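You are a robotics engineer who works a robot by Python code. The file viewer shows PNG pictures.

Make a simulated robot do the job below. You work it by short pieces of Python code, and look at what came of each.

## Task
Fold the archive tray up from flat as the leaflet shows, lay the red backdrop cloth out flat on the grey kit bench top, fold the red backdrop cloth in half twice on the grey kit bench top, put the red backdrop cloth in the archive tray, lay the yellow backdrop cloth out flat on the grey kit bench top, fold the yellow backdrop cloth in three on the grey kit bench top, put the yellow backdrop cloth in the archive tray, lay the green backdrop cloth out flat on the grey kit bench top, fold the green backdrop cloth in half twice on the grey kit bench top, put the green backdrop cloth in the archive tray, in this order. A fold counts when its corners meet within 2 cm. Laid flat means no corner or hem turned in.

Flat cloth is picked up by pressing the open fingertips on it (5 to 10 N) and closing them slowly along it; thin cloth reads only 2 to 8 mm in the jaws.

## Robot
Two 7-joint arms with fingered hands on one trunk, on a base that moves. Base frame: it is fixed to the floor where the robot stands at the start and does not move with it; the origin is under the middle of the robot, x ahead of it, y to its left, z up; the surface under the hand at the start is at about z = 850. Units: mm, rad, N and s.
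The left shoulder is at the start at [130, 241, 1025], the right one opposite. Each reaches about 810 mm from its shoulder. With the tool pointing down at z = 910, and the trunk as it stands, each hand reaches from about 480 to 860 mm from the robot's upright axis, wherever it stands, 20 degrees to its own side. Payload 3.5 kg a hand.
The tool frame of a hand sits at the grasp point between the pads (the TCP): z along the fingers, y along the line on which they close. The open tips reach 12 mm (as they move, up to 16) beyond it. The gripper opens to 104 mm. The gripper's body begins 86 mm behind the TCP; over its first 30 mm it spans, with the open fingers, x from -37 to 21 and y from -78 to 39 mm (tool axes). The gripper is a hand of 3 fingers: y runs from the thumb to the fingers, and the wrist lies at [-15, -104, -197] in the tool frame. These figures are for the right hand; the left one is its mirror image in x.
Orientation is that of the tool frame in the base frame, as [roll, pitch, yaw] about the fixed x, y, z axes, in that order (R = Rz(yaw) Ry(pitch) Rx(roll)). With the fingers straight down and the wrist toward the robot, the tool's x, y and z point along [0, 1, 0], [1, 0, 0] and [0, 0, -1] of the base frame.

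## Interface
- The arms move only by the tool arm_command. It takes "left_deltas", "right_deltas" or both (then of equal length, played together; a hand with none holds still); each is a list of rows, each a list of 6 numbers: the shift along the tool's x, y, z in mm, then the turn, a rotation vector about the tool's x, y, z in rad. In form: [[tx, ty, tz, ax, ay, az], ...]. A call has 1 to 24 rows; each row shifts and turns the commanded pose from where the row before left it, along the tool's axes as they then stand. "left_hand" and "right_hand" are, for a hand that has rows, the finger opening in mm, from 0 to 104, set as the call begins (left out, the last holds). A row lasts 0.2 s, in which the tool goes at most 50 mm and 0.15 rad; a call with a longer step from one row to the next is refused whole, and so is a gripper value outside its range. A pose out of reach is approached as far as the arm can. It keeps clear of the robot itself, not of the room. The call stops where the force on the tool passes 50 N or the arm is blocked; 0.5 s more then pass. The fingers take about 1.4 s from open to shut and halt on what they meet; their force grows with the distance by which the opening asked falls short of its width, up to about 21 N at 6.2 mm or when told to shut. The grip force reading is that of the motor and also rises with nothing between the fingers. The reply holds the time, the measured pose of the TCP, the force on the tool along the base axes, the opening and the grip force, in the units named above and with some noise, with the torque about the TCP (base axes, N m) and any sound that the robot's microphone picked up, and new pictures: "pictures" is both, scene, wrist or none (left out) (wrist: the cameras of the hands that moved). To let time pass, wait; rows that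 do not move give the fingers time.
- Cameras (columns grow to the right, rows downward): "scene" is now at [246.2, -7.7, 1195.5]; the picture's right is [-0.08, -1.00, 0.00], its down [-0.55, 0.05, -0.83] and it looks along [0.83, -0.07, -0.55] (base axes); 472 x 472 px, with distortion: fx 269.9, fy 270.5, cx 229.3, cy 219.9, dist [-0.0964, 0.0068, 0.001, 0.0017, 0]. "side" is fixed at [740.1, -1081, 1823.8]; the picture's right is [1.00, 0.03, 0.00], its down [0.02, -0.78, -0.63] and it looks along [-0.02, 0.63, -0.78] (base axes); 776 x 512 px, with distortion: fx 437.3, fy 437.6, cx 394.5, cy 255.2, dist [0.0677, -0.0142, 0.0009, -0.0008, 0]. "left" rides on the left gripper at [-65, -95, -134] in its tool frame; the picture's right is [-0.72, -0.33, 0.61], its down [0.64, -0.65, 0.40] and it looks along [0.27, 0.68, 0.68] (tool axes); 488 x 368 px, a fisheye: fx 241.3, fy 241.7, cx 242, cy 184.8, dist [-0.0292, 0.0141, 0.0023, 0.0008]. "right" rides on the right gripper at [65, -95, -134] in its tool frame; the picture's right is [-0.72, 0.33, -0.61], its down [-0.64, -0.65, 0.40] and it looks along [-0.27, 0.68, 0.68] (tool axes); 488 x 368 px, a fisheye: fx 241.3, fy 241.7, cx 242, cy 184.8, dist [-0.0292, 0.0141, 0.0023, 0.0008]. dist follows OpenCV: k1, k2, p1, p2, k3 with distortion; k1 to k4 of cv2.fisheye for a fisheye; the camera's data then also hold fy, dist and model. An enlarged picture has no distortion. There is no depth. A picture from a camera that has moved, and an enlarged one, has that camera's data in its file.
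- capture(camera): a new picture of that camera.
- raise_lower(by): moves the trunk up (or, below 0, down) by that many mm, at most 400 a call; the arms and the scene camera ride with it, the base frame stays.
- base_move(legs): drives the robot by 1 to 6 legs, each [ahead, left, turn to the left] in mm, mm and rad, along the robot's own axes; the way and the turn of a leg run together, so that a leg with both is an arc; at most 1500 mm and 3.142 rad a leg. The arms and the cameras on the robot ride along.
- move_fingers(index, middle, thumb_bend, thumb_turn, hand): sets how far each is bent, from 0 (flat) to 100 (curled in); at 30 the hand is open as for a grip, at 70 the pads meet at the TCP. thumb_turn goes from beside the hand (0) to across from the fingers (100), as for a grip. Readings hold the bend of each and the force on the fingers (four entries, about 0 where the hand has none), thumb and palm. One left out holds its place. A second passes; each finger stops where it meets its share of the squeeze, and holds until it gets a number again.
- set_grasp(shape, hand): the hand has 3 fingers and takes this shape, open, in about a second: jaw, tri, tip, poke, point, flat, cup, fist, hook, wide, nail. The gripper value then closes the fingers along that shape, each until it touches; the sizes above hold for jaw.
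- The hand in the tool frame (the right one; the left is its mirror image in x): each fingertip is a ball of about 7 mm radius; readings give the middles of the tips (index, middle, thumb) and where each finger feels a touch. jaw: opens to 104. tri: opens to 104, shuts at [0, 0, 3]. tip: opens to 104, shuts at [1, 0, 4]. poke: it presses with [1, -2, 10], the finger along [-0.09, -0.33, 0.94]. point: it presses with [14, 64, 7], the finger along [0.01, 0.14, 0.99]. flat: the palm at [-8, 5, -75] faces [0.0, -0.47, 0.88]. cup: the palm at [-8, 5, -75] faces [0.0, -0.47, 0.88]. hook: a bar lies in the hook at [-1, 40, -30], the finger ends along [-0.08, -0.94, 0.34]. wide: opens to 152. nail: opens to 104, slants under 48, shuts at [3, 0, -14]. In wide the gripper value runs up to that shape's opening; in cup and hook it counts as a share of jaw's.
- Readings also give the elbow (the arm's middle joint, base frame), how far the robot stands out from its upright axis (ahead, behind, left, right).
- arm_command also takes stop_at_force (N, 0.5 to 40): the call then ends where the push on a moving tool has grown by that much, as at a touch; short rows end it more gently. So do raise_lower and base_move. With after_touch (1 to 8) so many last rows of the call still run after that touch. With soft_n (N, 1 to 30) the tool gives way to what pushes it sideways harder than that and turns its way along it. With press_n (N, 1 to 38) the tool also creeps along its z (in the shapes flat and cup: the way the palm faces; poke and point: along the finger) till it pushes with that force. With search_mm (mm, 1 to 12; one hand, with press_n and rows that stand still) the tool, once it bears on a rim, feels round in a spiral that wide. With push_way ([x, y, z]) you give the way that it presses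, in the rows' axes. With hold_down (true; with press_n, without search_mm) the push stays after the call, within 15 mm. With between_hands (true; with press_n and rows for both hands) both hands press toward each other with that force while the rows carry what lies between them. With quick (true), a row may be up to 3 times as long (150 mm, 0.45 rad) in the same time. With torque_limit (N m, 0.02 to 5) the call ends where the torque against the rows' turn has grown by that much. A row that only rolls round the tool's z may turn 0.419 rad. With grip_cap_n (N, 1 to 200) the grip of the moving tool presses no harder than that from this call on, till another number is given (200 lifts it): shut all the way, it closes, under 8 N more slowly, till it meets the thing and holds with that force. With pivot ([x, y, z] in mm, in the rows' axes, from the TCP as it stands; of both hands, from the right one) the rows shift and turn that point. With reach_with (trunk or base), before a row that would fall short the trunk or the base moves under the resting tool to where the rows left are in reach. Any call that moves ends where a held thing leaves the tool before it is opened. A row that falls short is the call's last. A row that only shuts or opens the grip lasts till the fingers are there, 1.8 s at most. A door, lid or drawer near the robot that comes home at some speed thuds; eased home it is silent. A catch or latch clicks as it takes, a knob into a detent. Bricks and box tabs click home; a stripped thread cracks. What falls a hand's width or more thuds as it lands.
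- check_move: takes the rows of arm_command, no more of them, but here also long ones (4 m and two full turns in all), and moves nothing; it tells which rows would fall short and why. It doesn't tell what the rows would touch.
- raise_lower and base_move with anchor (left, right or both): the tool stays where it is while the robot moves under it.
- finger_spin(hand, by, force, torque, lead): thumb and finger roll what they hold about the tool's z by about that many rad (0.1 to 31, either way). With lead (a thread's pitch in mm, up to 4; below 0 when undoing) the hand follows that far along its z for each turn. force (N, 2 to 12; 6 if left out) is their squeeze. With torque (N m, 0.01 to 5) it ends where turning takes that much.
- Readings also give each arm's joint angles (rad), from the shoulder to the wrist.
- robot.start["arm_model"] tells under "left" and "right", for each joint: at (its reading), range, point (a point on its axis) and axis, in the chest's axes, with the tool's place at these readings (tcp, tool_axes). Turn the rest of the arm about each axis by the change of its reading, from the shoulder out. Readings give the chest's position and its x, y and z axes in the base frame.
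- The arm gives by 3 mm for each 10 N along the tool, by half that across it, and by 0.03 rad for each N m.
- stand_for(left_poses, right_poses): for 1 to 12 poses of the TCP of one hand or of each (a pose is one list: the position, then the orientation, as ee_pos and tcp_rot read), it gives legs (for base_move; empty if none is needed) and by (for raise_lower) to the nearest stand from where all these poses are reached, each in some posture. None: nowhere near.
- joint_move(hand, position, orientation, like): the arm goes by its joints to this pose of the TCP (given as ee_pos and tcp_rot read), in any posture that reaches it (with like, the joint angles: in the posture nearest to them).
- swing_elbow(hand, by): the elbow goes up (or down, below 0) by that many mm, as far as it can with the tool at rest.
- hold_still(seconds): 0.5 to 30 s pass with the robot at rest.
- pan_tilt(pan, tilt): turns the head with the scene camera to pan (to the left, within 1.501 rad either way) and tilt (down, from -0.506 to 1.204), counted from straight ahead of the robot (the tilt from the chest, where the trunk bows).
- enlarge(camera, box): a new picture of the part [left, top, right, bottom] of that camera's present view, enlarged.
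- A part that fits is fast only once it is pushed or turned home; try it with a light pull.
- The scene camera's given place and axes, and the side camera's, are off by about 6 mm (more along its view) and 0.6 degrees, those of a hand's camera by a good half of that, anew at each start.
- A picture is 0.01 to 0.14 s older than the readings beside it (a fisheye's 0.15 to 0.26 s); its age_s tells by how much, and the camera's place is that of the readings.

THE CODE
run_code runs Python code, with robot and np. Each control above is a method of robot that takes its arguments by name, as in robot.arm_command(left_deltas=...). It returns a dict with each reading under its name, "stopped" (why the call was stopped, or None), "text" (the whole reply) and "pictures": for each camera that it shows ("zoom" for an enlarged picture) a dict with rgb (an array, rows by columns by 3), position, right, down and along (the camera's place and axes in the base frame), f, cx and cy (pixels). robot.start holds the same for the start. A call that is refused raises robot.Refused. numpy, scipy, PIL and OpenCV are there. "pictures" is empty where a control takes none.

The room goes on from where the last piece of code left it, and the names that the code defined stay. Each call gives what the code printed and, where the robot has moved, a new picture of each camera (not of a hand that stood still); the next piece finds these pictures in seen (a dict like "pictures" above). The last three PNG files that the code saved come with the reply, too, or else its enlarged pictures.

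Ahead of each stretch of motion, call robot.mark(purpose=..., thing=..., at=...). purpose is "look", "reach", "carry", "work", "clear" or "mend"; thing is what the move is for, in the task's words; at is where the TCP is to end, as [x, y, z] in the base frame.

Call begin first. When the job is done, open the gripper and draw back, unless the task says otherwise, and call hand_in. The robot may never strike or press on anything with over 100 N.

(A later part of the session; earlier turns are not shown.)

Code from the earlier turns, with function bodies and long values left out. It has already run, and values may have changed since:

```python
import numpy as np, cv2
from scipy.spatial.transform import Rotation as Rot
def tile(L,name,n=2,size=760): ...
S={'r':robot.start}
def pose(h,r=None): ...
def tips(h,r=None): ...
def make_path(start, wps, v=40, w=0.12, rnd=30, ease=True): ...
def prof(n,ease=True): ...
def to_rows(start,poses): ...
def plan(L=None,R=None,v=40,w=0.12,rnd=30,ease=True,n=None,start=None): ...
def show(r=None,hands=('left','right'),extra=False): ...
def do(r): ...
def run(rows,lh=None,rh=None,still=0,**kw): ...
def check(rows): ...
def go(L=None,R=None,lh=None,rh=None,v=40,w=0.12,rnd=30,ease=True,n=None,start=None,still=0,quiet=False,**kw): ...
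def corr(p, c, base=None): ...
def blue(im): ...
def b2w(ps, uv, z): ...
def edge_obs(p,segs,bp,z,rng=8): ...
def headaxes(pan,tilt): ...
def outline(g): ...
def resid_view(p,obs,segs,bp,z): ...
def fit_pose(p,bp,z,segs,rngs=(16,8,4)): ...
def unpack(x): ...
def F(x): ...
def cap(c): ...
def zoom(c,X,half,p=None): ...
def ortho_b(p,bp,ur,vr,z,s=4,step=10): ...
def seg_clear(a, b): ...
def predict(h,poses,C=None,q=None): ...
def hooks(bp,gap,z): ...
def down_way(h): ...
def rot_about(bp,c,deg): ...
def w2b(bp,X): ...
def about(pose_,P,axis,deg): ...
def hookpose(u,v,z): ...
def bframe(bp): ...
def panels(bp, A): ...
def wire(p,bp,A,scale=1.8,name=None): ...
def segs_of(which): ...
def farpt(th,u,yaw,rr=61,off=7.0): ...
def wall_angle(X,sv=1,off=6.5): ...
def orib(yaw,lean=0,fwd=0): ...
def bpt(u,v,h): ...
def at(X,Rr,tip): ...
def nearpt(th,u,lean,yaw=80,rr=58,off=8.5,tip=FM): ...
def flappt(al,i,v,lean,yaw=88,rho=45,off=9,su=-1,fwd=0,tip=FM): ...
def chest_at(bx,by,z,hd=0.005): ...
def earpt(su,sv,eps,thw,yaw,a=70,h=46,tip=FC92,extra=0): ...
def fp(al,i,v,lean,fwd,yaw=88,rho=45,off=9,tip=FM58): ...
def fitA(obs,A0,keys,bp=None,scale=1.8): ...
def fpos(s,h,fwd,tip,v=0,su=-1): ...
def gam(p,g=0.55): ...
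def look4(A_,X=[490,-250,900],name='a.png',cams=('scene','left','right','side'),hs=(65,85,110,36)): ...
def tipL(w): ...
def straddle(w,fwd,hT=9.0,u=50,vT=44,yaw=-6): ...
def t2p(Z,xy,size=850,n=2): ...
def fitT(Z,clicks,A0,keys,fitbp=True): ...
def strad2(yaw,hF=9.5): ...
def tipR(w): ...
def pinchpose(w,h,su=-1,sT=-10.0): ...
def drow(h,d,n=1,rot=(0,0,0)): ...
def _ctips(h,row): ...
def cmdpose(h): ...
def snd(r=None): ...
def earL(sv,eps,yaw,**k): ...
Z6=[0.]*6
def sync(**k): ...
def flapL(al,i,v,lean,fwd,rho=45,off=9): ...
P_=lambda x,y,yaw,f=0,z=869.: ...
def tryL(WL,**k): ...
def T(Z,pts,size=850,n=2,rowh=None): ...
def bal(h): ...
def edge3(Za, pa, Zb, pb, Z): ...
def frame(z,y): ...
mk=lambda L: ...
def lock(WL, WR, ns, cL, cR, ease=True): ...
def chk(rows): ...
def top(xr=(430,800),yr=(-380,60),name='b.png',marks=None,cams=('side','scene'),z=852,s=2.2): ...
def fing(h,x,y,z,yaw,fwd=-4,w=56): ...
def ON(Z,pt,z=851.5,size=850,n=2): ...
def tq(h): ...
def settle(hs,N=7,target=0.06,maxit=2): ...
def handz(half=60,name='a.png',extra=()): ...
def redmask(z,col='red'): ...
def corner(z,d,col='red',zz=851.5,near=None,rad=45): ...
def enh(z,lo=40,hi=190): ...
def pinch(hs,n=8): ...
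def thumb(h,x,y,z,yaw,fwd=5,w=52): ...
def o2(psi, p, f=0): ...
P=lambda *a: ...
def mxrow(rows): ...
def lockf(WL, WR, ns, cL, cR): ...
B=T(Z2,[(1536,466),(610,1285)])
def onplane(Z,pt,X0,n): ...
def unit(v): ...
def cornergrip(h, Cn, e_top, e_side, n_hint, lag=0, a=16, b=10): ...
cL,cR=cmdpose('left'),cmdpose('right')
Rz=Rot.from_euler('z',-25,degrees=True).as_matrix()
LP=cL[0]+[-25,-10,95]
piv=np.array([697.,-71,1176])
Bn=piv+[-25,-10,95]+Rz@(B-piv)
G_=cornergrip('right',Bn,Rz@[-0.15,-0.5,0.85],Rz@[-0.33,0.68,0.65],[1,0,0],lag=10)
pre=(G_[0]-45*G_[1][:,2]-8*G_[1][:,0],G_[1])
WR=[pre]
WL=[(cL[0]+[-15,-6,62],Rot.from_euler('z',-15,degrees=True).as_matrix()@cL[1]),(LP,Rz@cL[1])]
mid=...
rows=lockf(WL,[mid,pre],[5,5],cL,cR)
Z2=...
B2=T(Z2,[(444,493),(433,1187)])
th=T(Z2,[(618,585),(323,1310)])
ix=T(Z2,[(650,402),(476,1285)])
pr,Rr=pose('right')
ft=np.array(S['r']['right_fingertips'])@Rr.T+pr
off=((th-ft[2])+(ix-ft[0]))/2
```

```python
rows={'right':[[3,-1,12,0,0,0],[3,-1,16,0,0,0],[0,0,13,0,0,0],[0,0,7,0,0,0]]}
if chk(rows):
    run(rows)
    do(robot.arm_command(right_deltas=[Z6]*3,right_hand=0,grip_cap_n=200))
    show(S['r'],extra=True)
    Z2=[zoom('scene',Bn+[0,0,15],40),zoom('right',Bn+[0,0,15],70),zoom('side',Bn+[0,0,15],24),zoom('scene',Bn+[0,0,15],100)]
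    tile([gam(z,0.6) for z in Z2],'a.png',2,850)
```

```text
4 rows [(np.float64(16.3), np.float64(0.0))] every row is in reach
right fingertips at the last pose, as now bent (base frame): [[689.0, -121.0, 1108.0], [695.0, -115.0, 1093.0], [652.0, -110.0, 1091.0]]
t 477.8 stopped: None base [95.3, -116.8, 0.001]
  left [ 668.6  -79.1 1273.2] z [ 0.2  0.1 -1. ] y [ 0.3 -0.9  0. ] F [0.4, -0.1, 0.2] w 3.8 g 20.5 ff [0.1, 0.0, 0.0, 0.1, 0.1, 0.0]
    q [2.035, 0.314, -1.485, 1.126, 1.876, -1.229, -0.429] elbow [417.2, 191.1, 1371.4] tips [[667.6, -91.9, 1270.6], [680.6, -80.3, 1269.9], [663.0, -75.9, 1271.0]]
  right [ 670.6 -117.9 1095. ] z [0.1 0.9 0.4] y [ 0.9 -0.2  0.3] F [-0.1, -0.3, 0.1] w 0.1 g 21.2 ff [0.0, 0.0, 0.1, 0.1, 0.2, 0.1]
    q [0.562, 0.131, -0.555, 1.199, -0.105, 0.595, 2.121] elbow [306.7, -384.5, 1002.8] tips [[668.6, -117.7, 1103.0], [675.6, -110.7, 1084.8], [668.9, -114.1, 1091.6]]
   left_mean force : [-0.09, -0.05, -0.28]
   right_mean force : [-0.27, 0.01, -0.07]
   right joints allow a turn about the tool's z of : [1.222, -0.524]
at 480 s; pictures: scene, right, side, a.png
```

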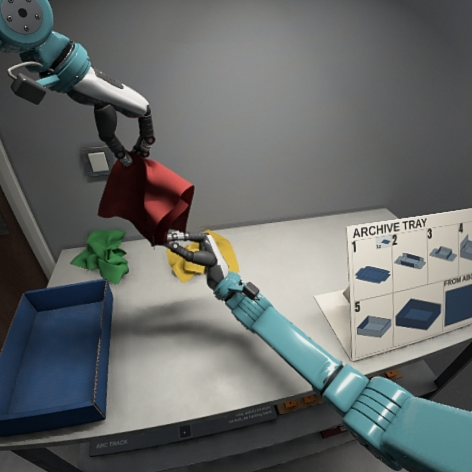

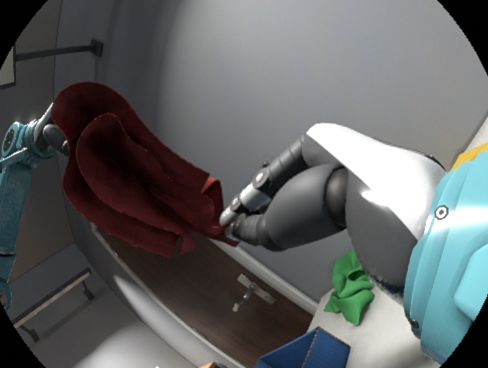

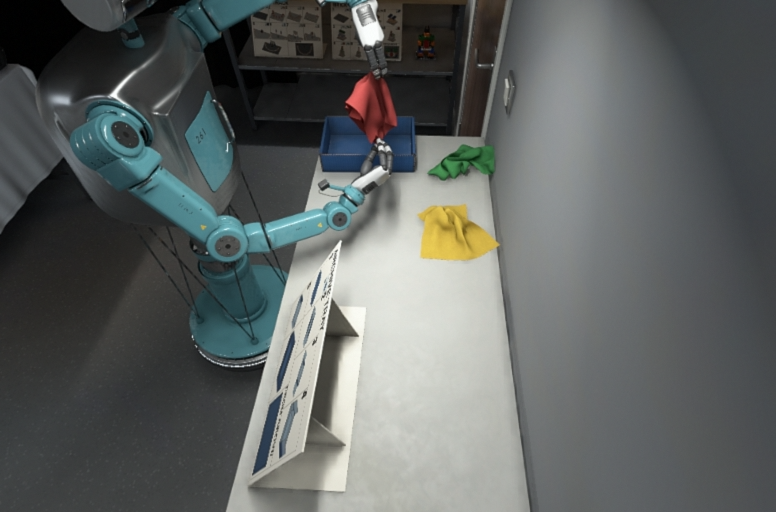

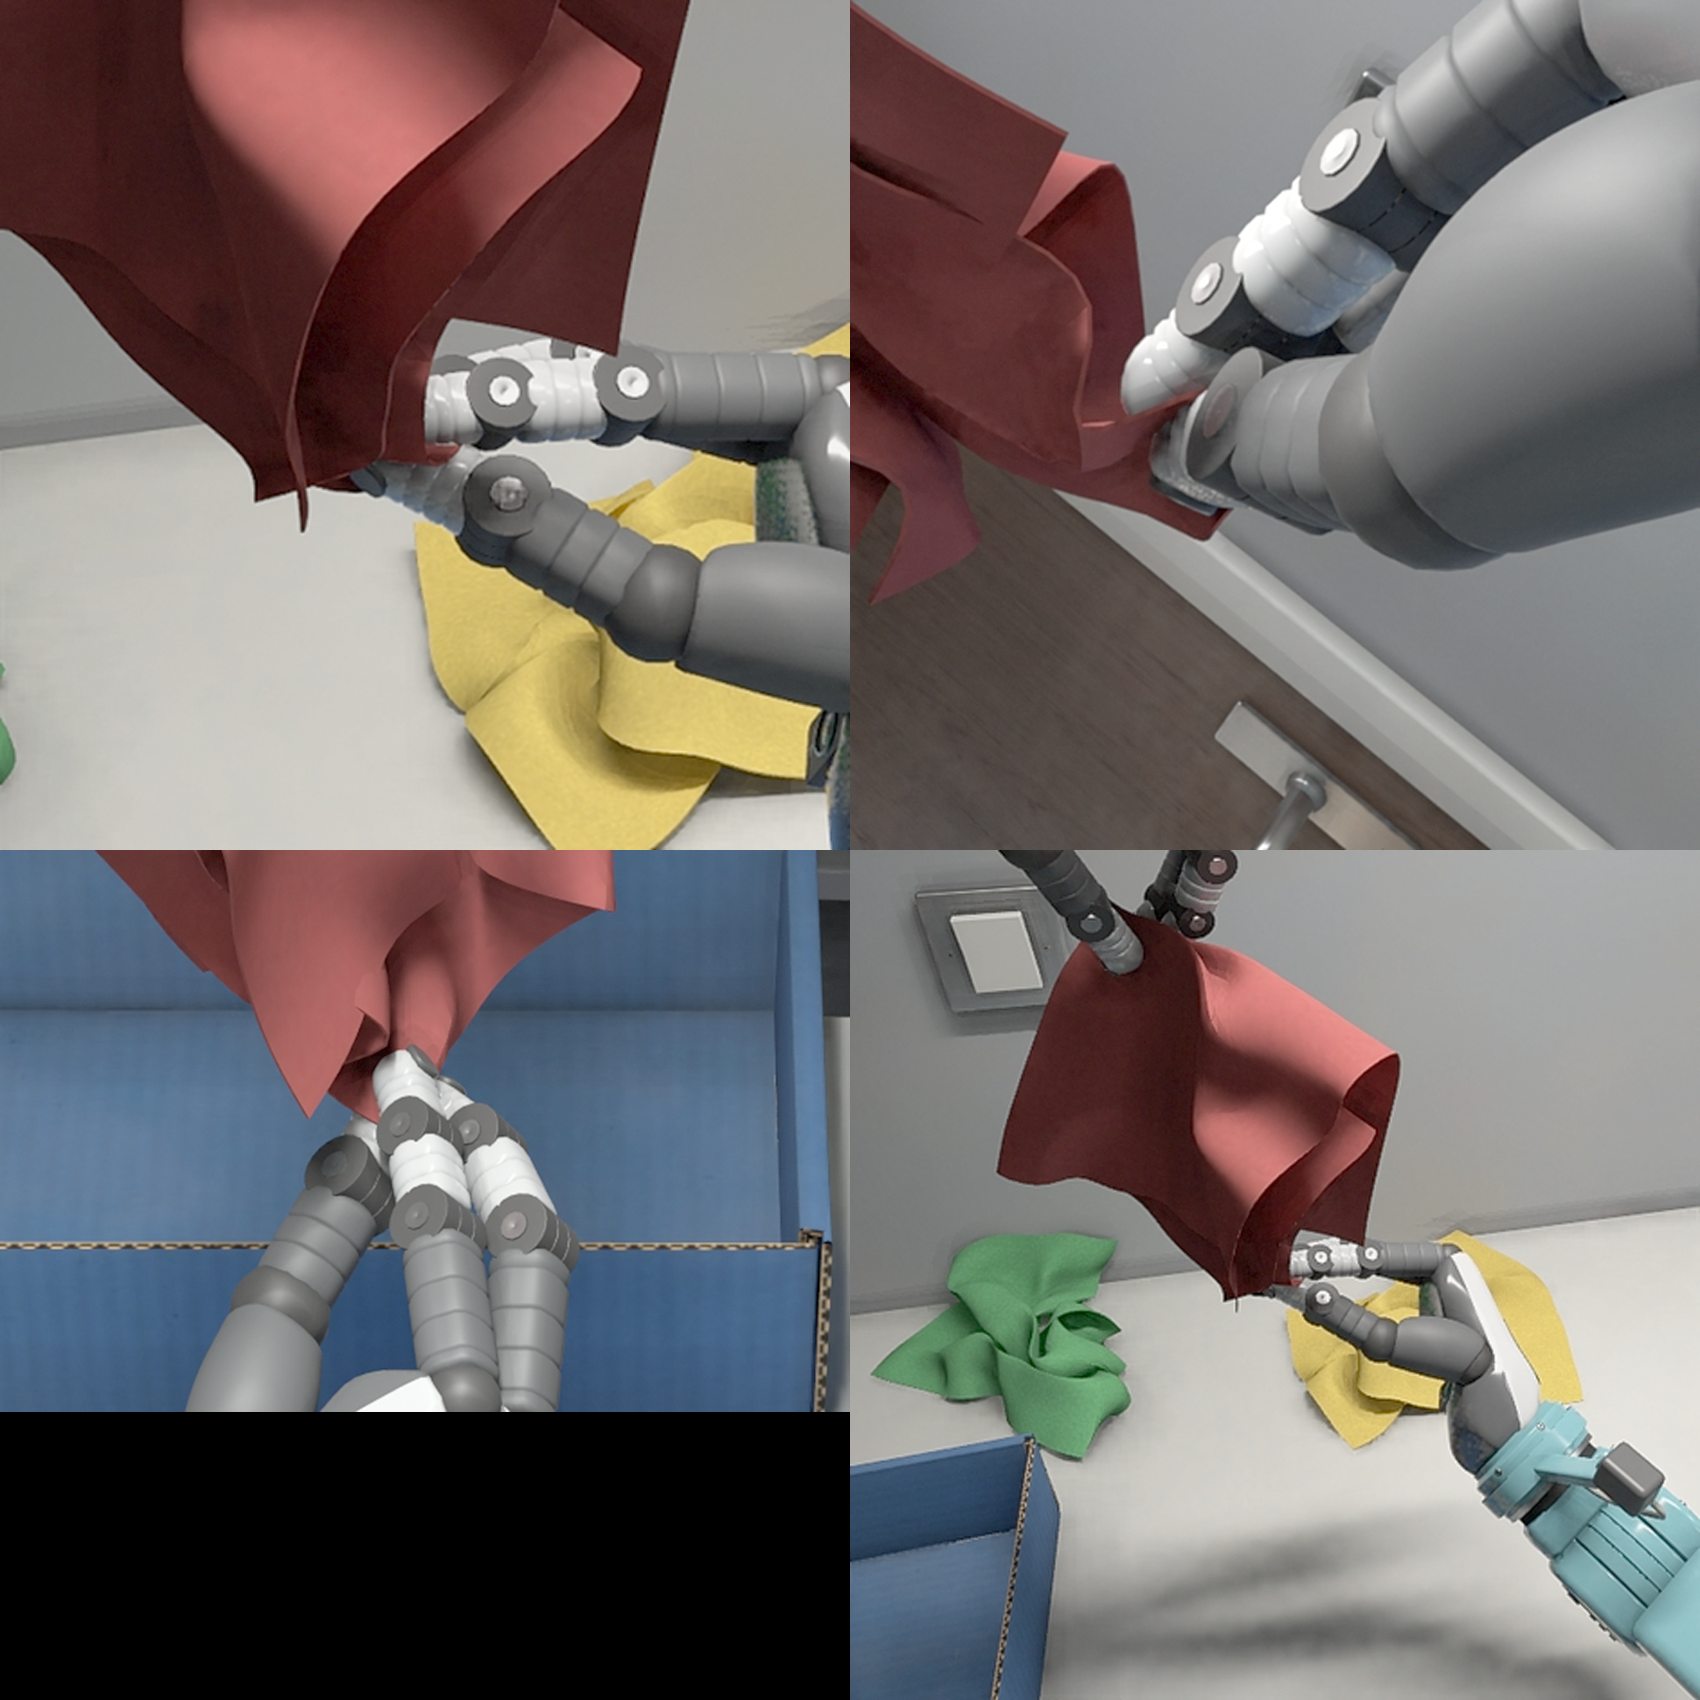

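```python
cL,cR=cmdpose('left'),cmdpose('right')
WL=[(P(660,-60,1245),o2(-60,8)),(P(640,-50,1200),o2(-40,3)),(P(625,-60,1165),o2(-20,0))]
WR=[(P(655,-165,1125),o2(-8,88,8)),(P(635,-200,1175),o2(-4,45,10)),(P(620,-210,1230),o2(0,12,12))]
rows=lockf(WL,WR,[5,6,5],cL,cR)
predict('right',WR)
print([np.linalg.norm(a[0]-b[0]).round() for a,b in zip(WL,WR)])
if chk(rows):
    robot.mark(purpose='mend',thing='red backdrop cloth (shake out the twisted fold)',at=[620,-210,1270])
    run(rows)
    cL,cR=cmdpose('left'),cmdpose('right')
    WL=[(P(622,-50,1168),o2(-15,-3)),(P(590,-20,1130),o2(10,-25)),(P(540,-50,1040),o2(35,-55))]
    WR=[(P(620,-212,1238),o2(0,10,12)),(P(620,-210,1275),o2(0,5,15)),(P(620,-205,1290),o2(0,0,15))]
    rows=lockf(WL,WR,[3,5,6],cL,cR)
    if chk(rows):
        run(rows,36,None,still=2)
    show(S['r'],extra=True)
    Z=[zoom('scene',(620,-205,1080),130),zoom('right',(620,-205,1080),130),zoom('side',(620,-205,1080),90),zoom('left',(620,-205,1080),150)]
    tile([gam(z,0.6) for z in Z],'a.png',2,850)
```

```text
right [ 655. -165. 1125.] err 0.0 0.0 q [0.68, 0.63, -0.78, 1.9, 0.22, -0.37, 2.17] elbow [ 306.1 -519.7 1059.5] wrist [ 500.2 -326.3 1116. ] leaflet 164
right [ 635. -200. 1175.] err 0.0 0.0 q [1.23, 0.77, -0.94, 2.07, 0.79, -1.13, 1.62] elbow [ 365.5 -551.2 1178.6] wrist [ 488.8 -325.4 1288.7] leaflet 221
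right [ 620. -210. 1230.] err 0.0 0.0 q [1.64, 0.58, -1.08, 1.96, 0.94, -1.63, 1.3] elbow [ 412.6 -502.6 1269.5] wrist [ 476.8 -260.5 1394.3] leaflet 250
[np.float64(160.0), np.float64(152.0), np.float64(164.0)]
16 rows [(np.float64(8.9), np.float64(0.075)), (np.float64(12.4), np.float64(0.133))] every row is in reach
left fingertips at the last pose, as now bent (base frame): [[634.0, -70.0, 1164.0], [633.0, -52.0, 1161.0], [619.0, -62.0, 1164.0]]
right fingertips at the last pose, as now bent (base frame): [[621.0, -202.0, 1225.0], [623.0, -217.0, 1221.0], [617.0, -210.0, 1223.0]]
14 rows [(np.float64(22.9), np.float64(0.137)), (np.float64(8.9), np.float64(0.024))] every row is in reach
left fingertips at the last pose, as now bent (base frame): [[553.0, -47.0, 1043.0], [544.0, -45.0, 1029.0], [538.0, -56.0, 1042.0]]
right fingertips at the last pose, as now bent (base frame): [[623.0, -198.0, 1287.0], [625.0, -213.0, 1286.0], [619.0, -205.0, 1288.0]]
t 488.1 stopped: None base [95.3, -116.8, 0.001]
  left [ 541.3  -51.6 1037. ] z [ 0.5 -0.7 -0.6] y [ 0.8  0.6 -0. ] F [0.0, 0.2, -0.6] w 36.3 g 0.1 ff [0.1, 0.0, 0.0, 0.0, 0.0, 0.0]
    q [1.342, 0.737, -1.789, 2.402, -0.01, -1.456, 2.806] elbow [374.7, 306.0, 1180.9] tips [[566.1, -42.5, 1040.1], [560.6, -34.9, 1025.6], [520.7, -68.9, 1035.9]]
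  right [ 620.9 -205.5 1290. ] z [ 0.3 -0.  -1. ] y [ 1.  -0.   0.3] F [-0.1, -0.2, -0.3] w 0.1 g 20.8 ff [0.0, 0.1, 0.1, 0.0, 0.0, 0.0]
    q [2.025, 0.504, -1.365, 1.829, 1.103, -1.625, 1.267] elbow [401.6, -479.1, 1366.2] tips [[623.8, -198.1, 1287.6], [625.7, -213.4, 1285.2], [620.6, -205.7, 1288.0]]
   left_mean force : [0.01, -0.13, 0.38]
   right_mean force : [-0.14, -0.05, -0.13]
   left joints allow a turn about the tool's z of : [3.316, -1.222]
   right joints allow a turn about the tool's z of : [1.92, -2.443]
at 491 s; pictures: scene, right, left, side, a.png
```

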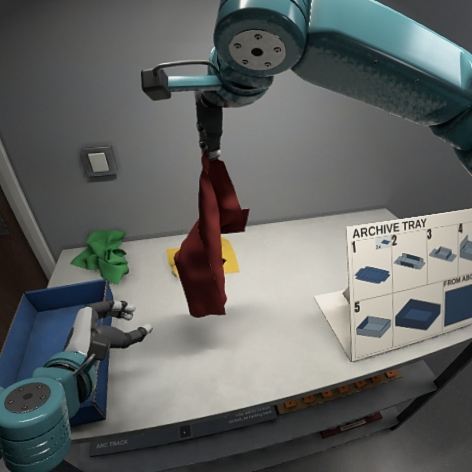

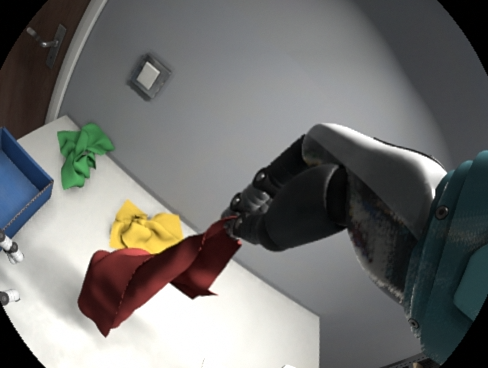

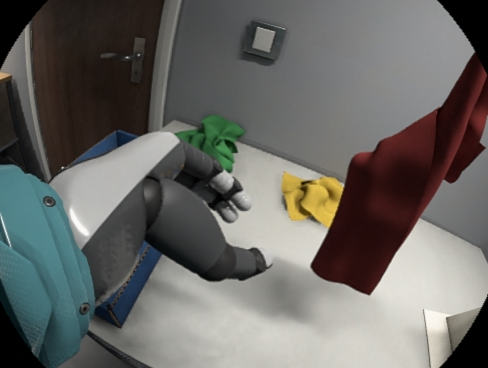

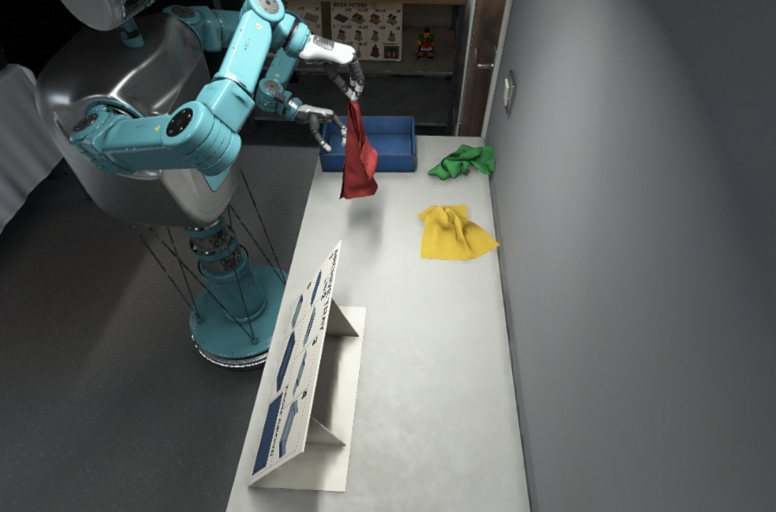

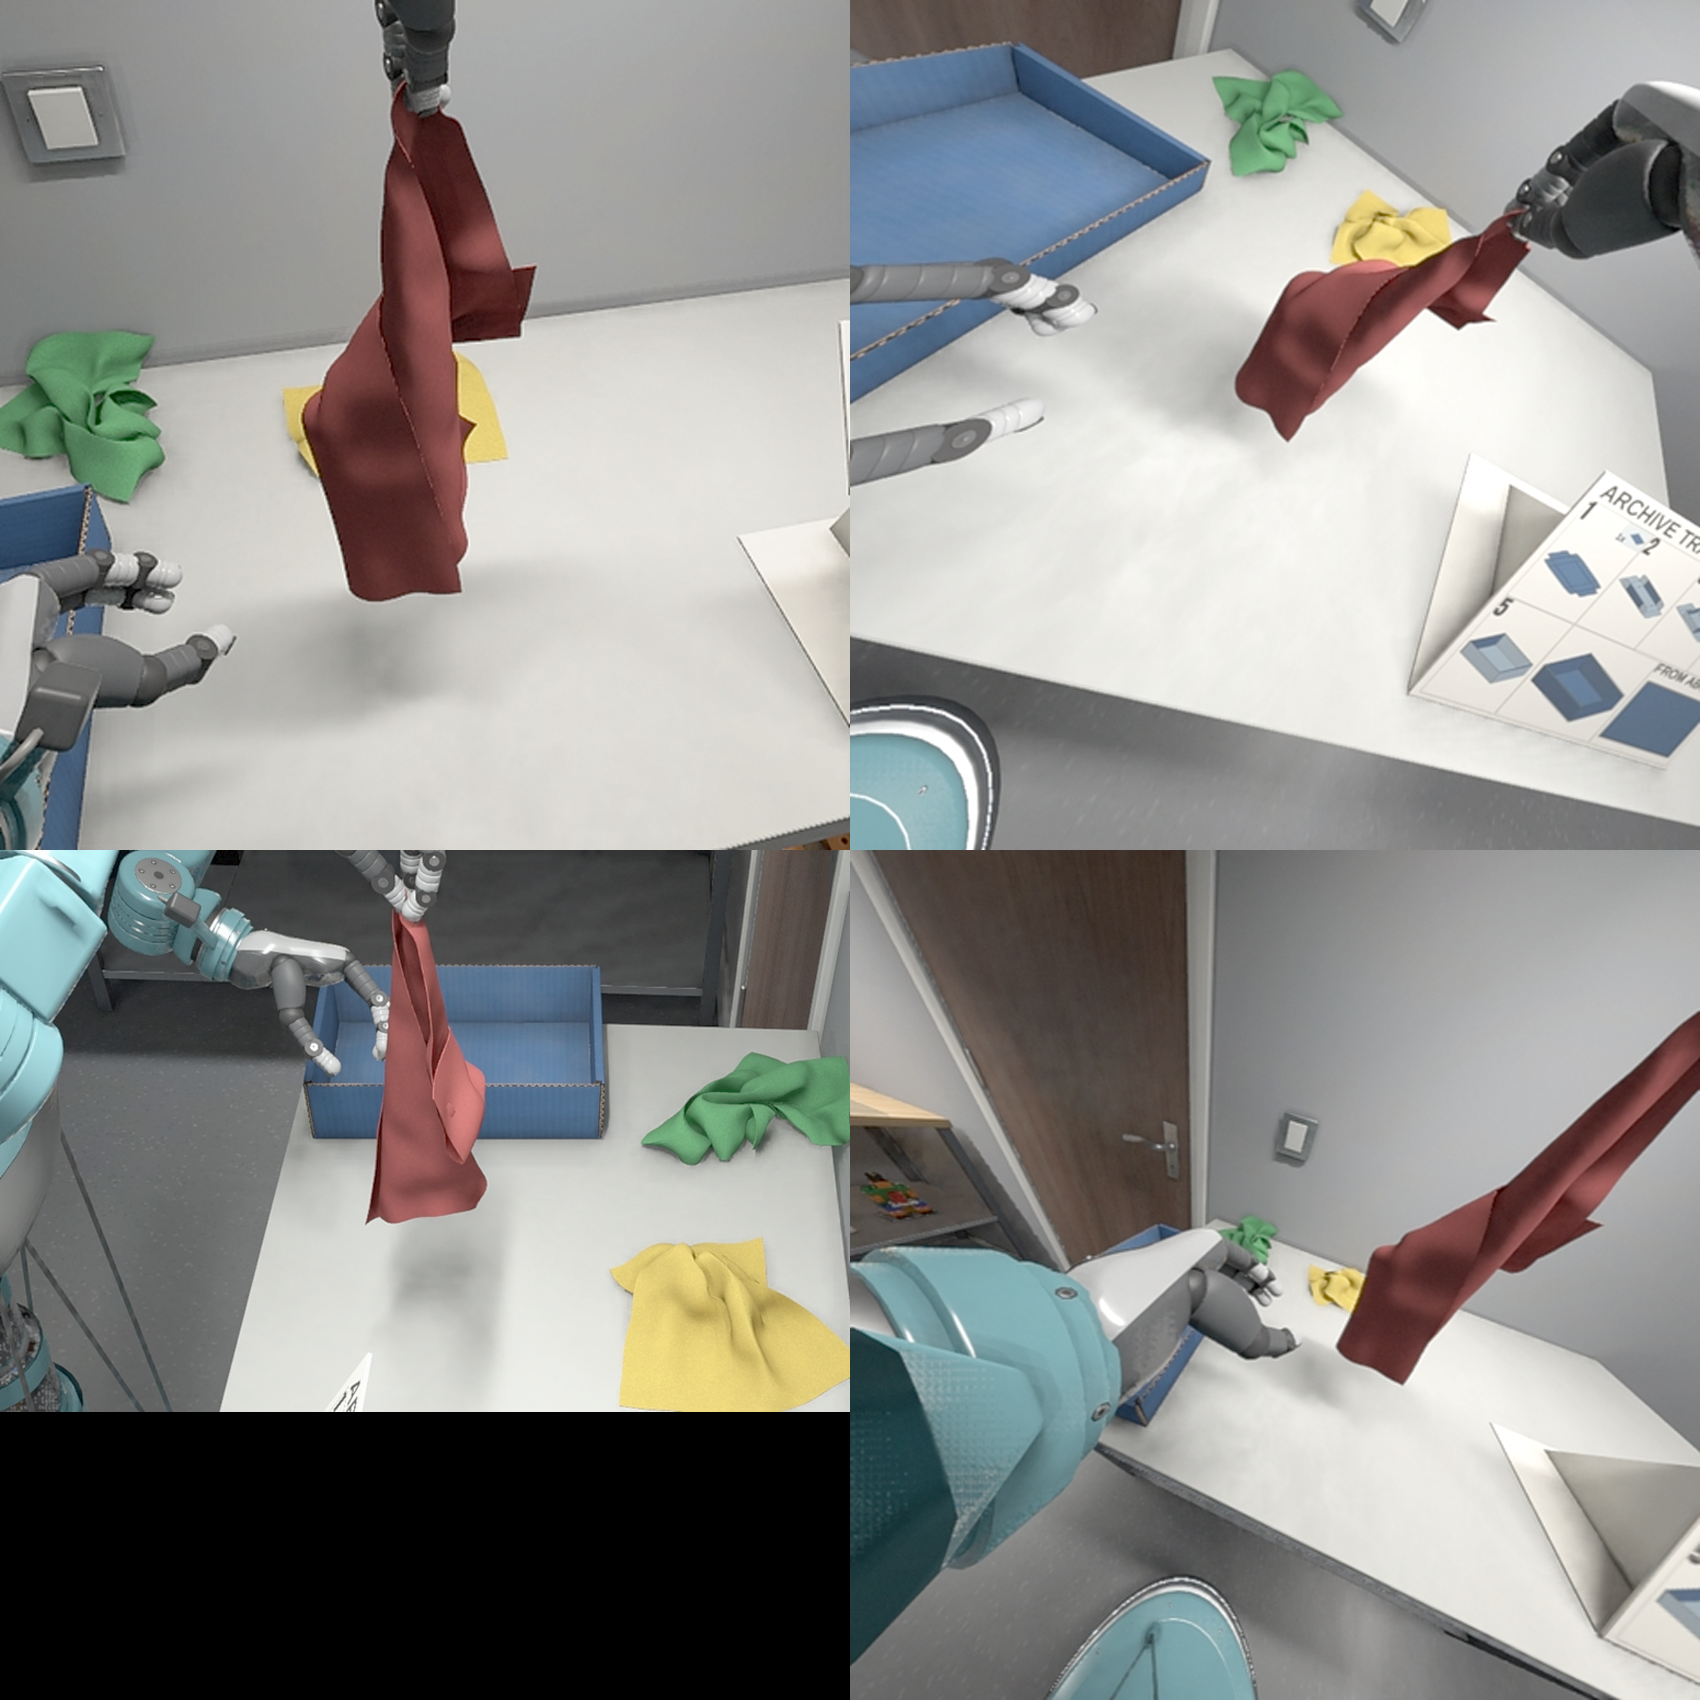

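```python
import inspect
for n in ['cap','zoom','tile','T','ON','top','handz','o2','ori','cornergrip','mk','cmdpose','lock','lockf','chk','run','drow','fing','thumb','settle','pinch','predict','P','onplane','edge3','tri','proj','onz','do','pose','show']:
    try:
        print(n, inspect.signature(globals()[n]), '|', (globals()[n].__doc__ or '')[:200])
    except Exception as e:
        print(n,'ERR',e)
from PIL import Image
a=robot.capture(camera='side')['pictures']['side']['rgb']
b=robot.capture(camera='scene')['pictures']['scene']['rgb']
Image.fromarray(a).resize((1552,1024),Image.LANCZOS).save('c.png')
Image.fromarray(b).resize((944,944),Image.LANCZOS).save('b.png')
```

```text
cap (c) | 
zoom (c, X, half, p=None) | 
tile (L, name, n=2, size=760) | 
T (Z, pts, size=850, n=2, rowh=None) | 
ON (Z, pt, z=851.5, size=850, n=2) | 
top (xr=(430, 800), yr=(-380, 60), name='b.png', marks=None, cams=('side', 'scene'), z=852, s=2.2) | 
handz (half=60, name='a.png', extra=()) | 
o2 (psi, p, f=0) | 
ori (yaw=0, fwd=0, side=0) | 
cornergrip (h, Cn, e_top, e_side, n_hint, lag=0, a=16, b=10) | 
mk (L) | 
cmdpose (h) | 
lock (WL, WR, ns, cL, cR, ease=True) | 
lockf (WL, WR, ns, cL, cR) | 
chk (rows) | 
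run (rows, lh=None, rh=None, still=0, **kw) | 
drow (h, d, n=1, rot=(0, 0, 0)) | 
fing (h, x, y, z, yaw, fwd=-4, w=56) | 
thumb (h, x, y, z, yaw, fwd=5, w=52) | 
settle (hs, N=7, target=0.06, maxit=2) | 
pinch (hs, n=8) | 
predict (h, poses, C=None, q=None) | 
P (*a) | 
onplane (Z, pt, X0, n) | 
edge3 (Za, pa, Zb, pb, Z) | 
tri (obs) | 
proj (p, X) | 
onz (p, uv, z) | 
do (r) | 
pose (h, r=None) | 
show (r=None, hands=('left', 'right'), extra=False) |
at 491 s; pictures: c.png, b.png
```

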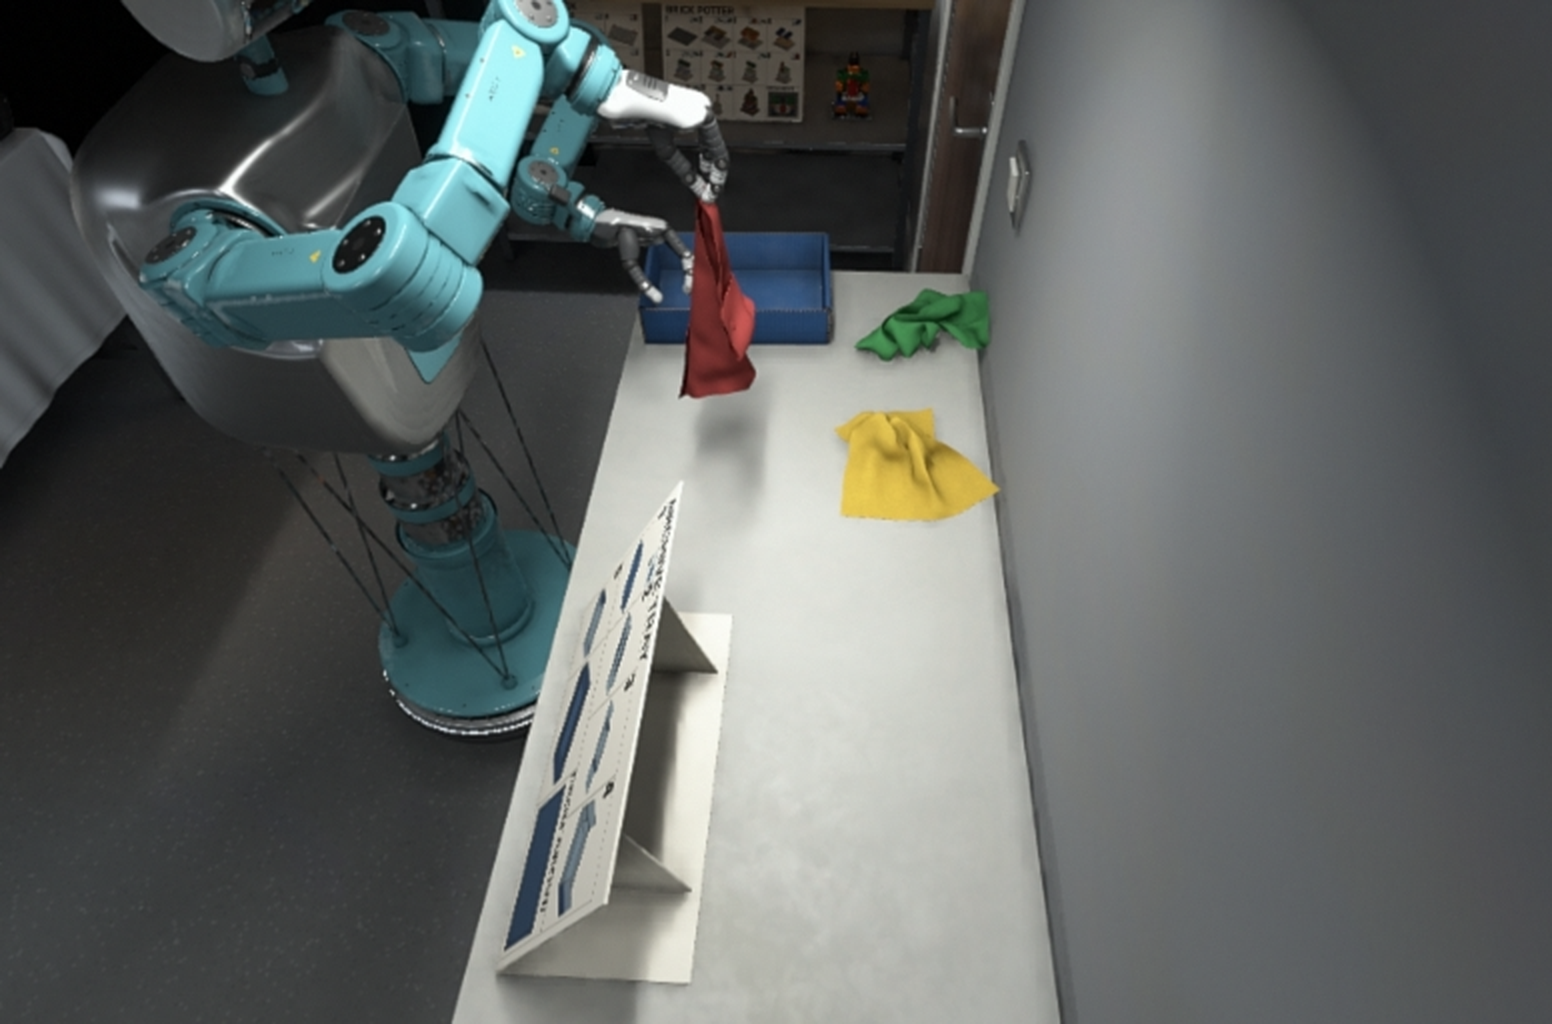

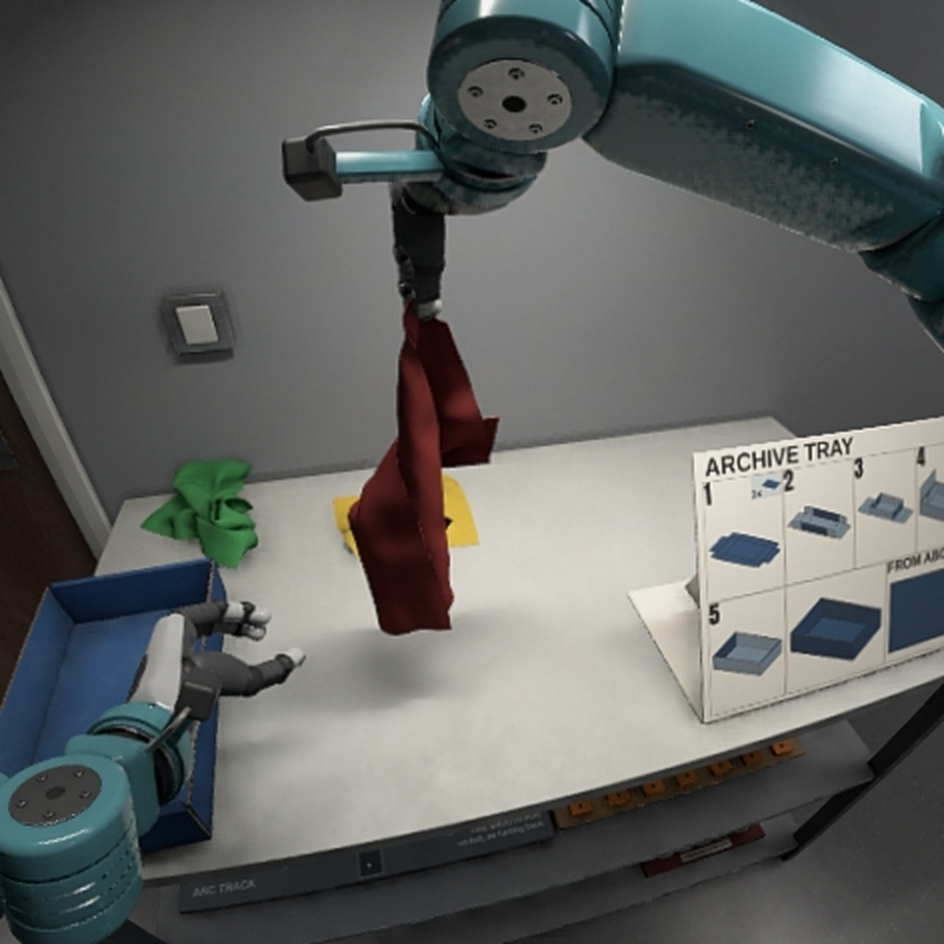

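```python
X=P(621,-205,1125)
Z=[zoom('scene',X,200),zoom('right',P(621,-205,1170),140),zoom('side',X,170),zoom('left',X,190)]
tile(Z,'a.png',2,850)
for z in Z: print(z.keys() if hasattr(z,'keys') else type(z))
show(S['r'],extra=True)
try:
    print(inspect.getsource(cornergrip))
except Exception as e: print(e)
```

```text
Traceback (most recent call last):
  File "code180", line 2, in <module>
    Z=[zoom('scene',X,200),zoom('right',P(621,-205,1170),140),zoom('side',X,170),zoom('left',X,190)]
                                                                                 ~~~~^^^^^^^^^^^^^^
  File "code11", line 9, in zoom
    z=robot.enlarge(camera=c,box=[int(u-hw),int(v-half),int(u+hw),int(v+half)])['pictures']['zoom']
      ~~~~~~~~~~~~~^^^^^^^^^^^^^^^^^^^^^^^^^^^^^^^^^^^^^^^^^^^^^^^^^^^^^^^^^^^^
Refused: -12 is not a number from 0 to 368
at 491 s; pictures: 1670_zoom.png, 1672_zoom.png, 1674_zoom.png
```

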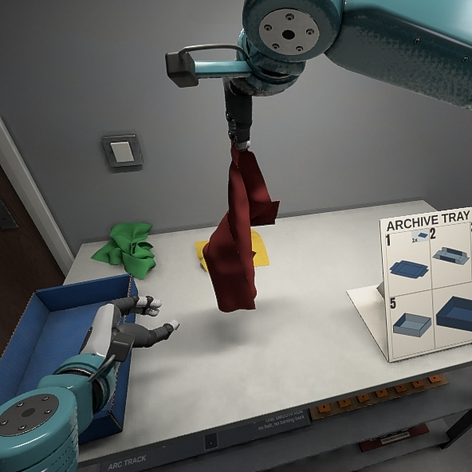

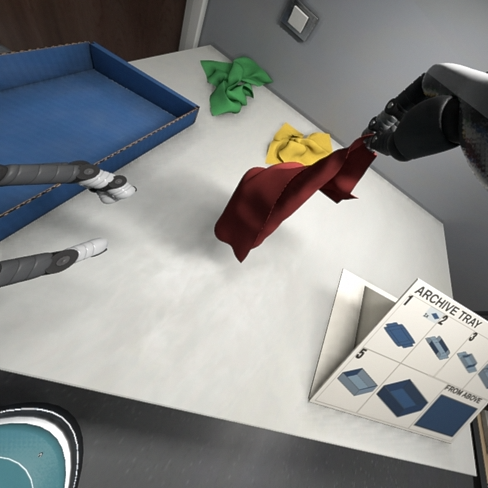

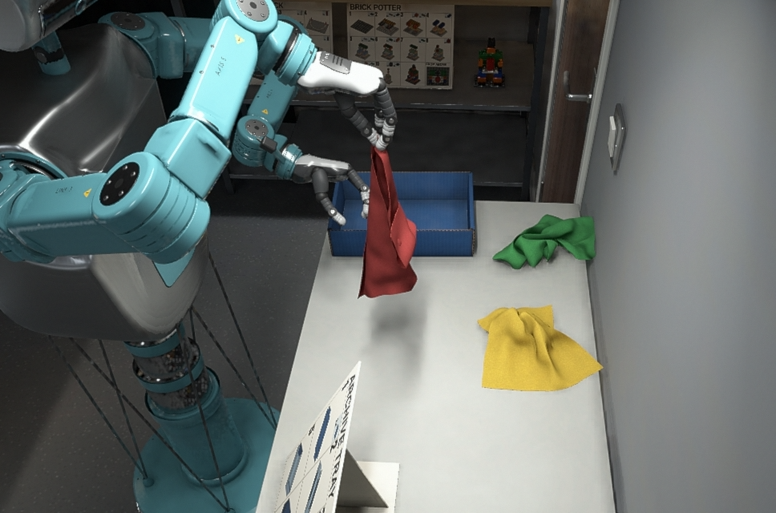

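```python
X=P(621,-205,1125)
Z=[zoom('scene',X,90),zoom('right',P(621,-205,1170),85),zoom('side',X,58),zoom('left',P(621,-205,1090),150)]
tile(Z,'a.png',2,850)
for z in Z: print(z.keys() if hasattr(z,'keys') else type(z))
show(S['r'],extra=True)
```

```text
dict_keys(['position', 'right', 'down', 'along', 'f', 'cx', 'cy', 'age_s', 'rgb', 'cam'])
dict_keys(['position', 'right', 'down', 'along', 'f', 'cx', 'cy', 'age_s', 'rgb', 'cam'])
dict_keys(['position', 'right', 'down', 'along', 'f', 'cx', 'cy', 'age_s', 'rgb', 'cam'])
dict_keys(['position', 'right', 'down', 'along', 'f', 'cx', 'cy', 'age_s', 'rgb', 'cam'])
t 488.1 stopped: None base [95.3, -116.8, 0.001]
  left [ 541.3  -51.6 1037. ] z [ 0.5 -0.7 -0.6] y [ 0.8  0.6 -0. ] F [0.0, 0.2, -0.6] w 36.3 g 0.1 ff [0.1, 0.0, 0.0, 0.0, 0.0, 0.0]
    q [1.342, 0.737, -1.789, 2.402, -0.01, -1.456, 2.806] elbow [374.7, 306.0, 1180.9] tips [[566.1, -42.5, 1040.1], [560.6, -34.9, 1025.6], [520.7, -68.9, 1035.9]]
  right [ 620.9 -205.5 1290. ] z [ 0.3 -0.  -1. ] y [ 1.  -0.   0.3] F [-0.1, -0.2, -0.3] w 0.1 g 20.8 ff [0.0, 0.1, 0.1, 0.0, 0.0, 0.0]
    q [2.025, 0.504, -1.365, 1.829, 1.103, -1.625, 1.267] elbow [401.6, -479.1, 1366.2] tips [[623.8, -198.1, 1287.6], [625.7, -213.4, 1285.2], [620.6, -205.7, 1288.0]]
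   left_mean force : [0.01, -0.13, 0.38]
   right_mean force : [-0.14, -0.05, -0.13]
   left joints allow a turn about the tool's z of : [3.316, -1.222]
   right joints allow a turn about the tool's z of : [1.92, -2.443]
at 491 s; pictures: a.png
```

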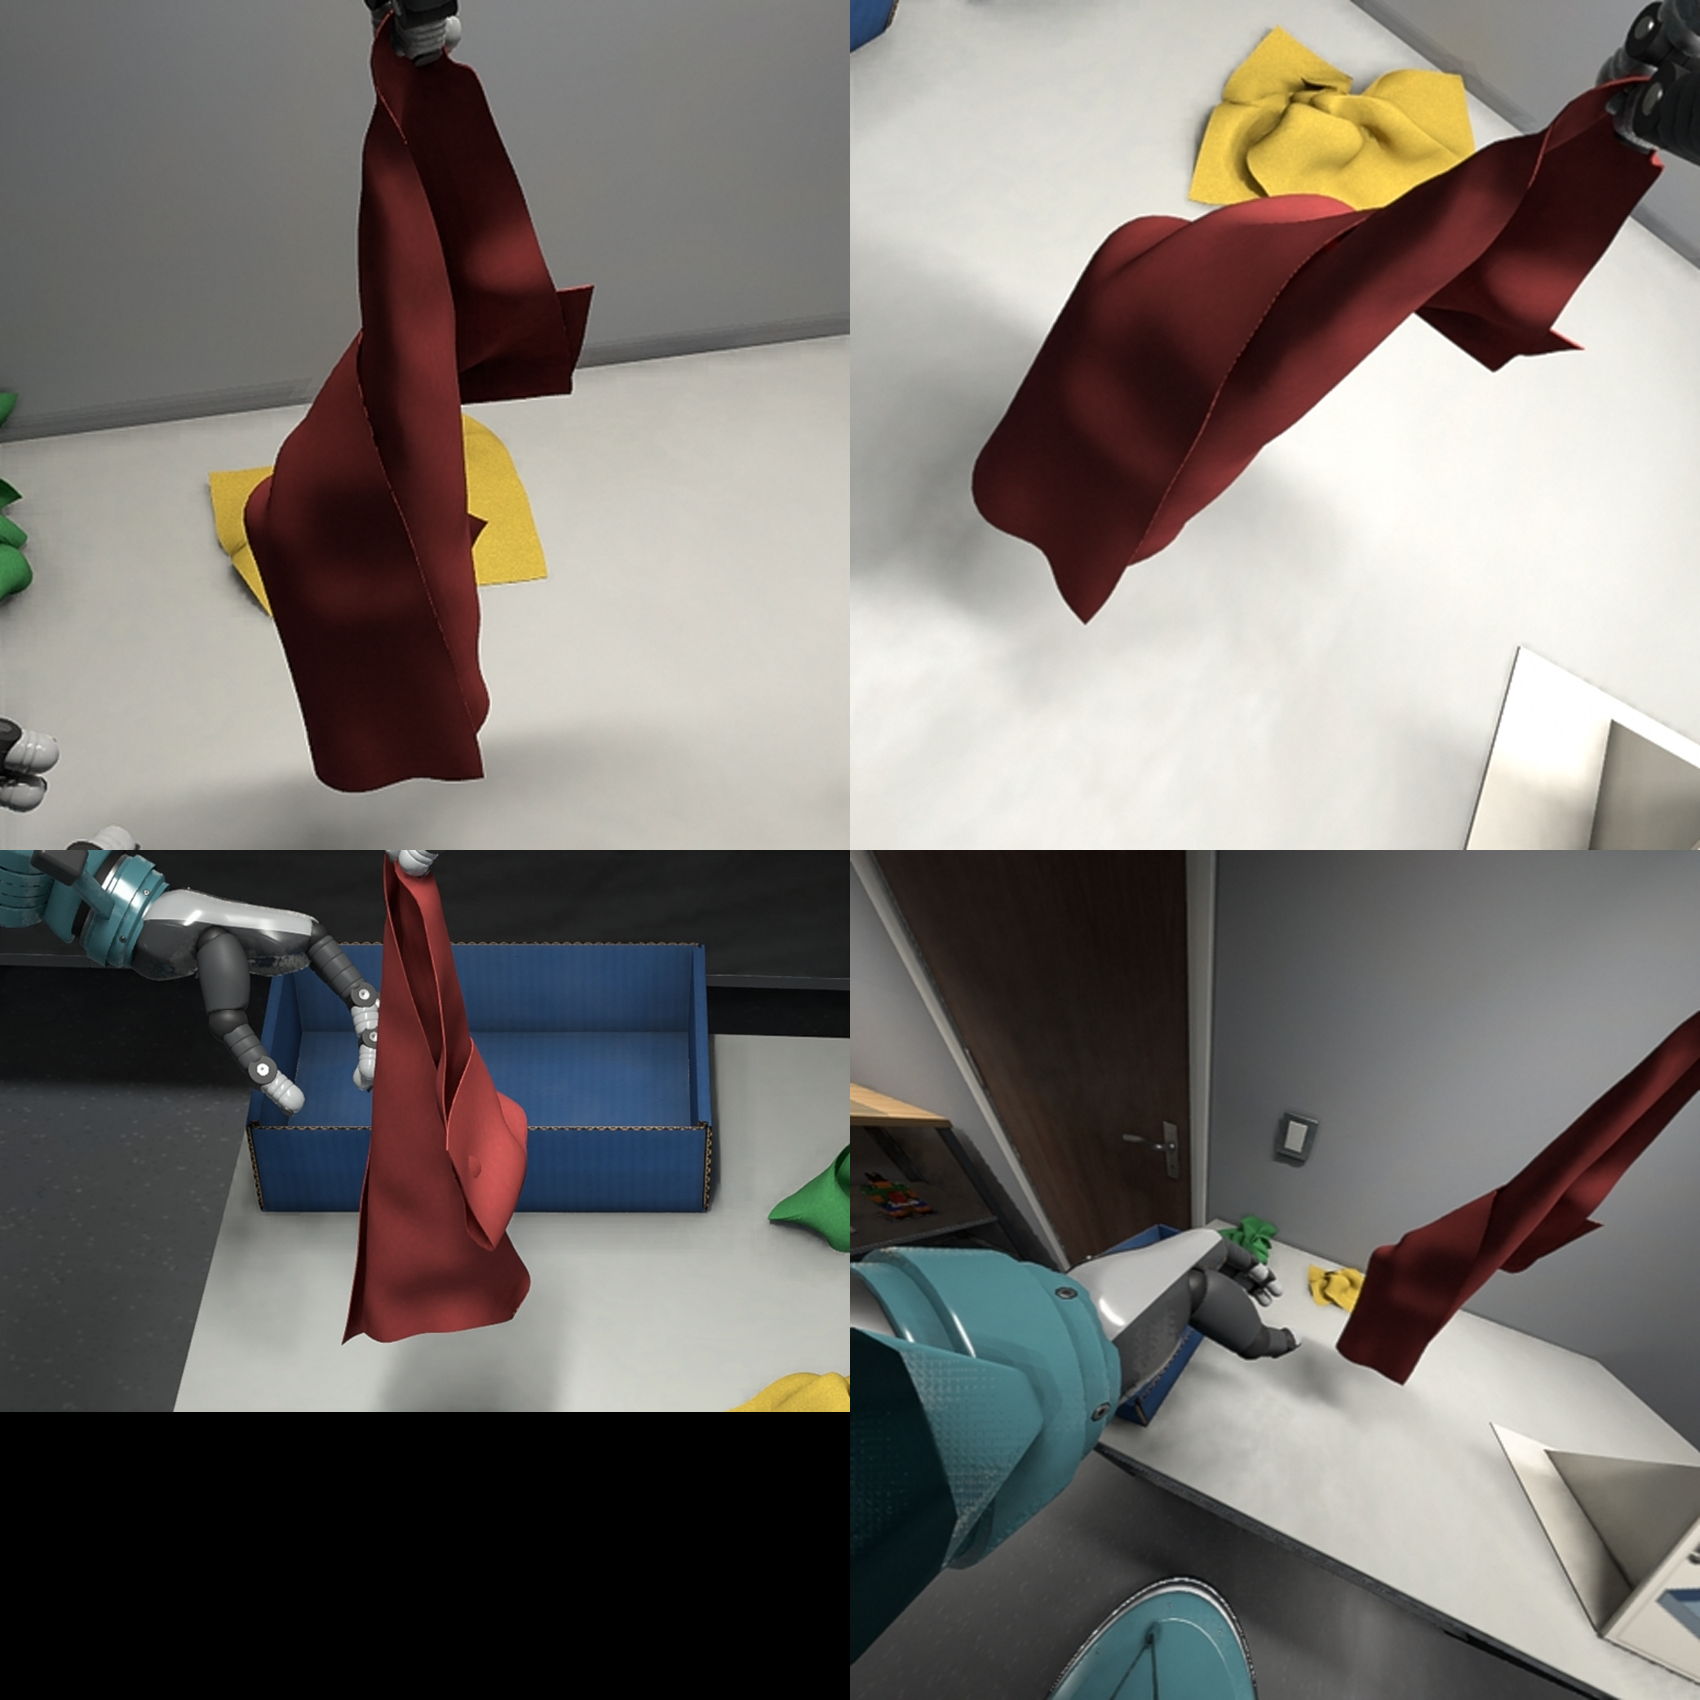

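```python
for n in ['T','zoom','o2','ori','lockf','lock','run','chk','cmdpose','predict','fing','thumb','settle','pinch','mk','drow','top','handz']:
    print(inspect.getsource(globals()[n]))
print('D',T(Z,[(483,777),(1086,623),(343,1343),(1403,1384)]))
print('A',T(Z,[(594,286),(1584,349),None,(1603,1225)]) if False else T(Z,[(594,286),(1584,349),(1603,1225)]))
```

```text
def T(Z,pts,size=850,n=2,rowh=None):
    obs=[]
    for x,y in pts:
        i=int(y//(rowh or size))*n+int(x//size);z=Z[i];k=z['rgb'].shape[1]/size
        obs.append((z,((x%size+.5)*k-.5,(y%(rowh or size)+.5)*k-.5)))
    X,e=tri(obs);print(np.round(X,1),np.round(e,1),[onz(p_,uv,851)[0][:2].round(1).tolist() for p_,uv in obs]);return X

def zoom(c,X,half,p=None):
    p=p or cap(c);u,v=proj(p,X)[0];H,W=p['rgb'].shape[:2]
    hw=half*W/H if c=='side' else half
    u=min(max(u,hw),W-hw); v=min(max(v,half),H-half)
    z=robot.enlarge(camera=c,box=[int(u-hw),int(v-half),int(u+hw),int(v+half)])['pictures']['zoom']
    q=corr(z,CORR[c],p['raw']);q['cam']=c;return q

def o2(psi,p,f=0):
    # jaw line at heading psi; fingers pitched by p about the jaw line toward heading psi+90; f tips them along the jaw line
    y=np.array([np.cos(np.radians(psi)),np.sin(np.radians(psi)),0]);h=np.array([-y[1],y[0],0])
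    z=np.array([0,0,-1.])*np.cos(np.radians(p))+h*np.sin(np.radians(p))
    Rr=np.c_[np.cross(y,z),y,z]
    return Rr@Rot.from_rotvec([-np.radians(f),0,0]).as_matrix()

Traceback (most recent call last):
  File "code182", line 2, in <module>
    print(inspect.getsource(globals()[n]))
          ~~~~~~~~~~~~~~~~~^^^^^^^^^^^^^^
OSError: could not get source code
at 491 s; pictures: none, as the robot has not moved
```

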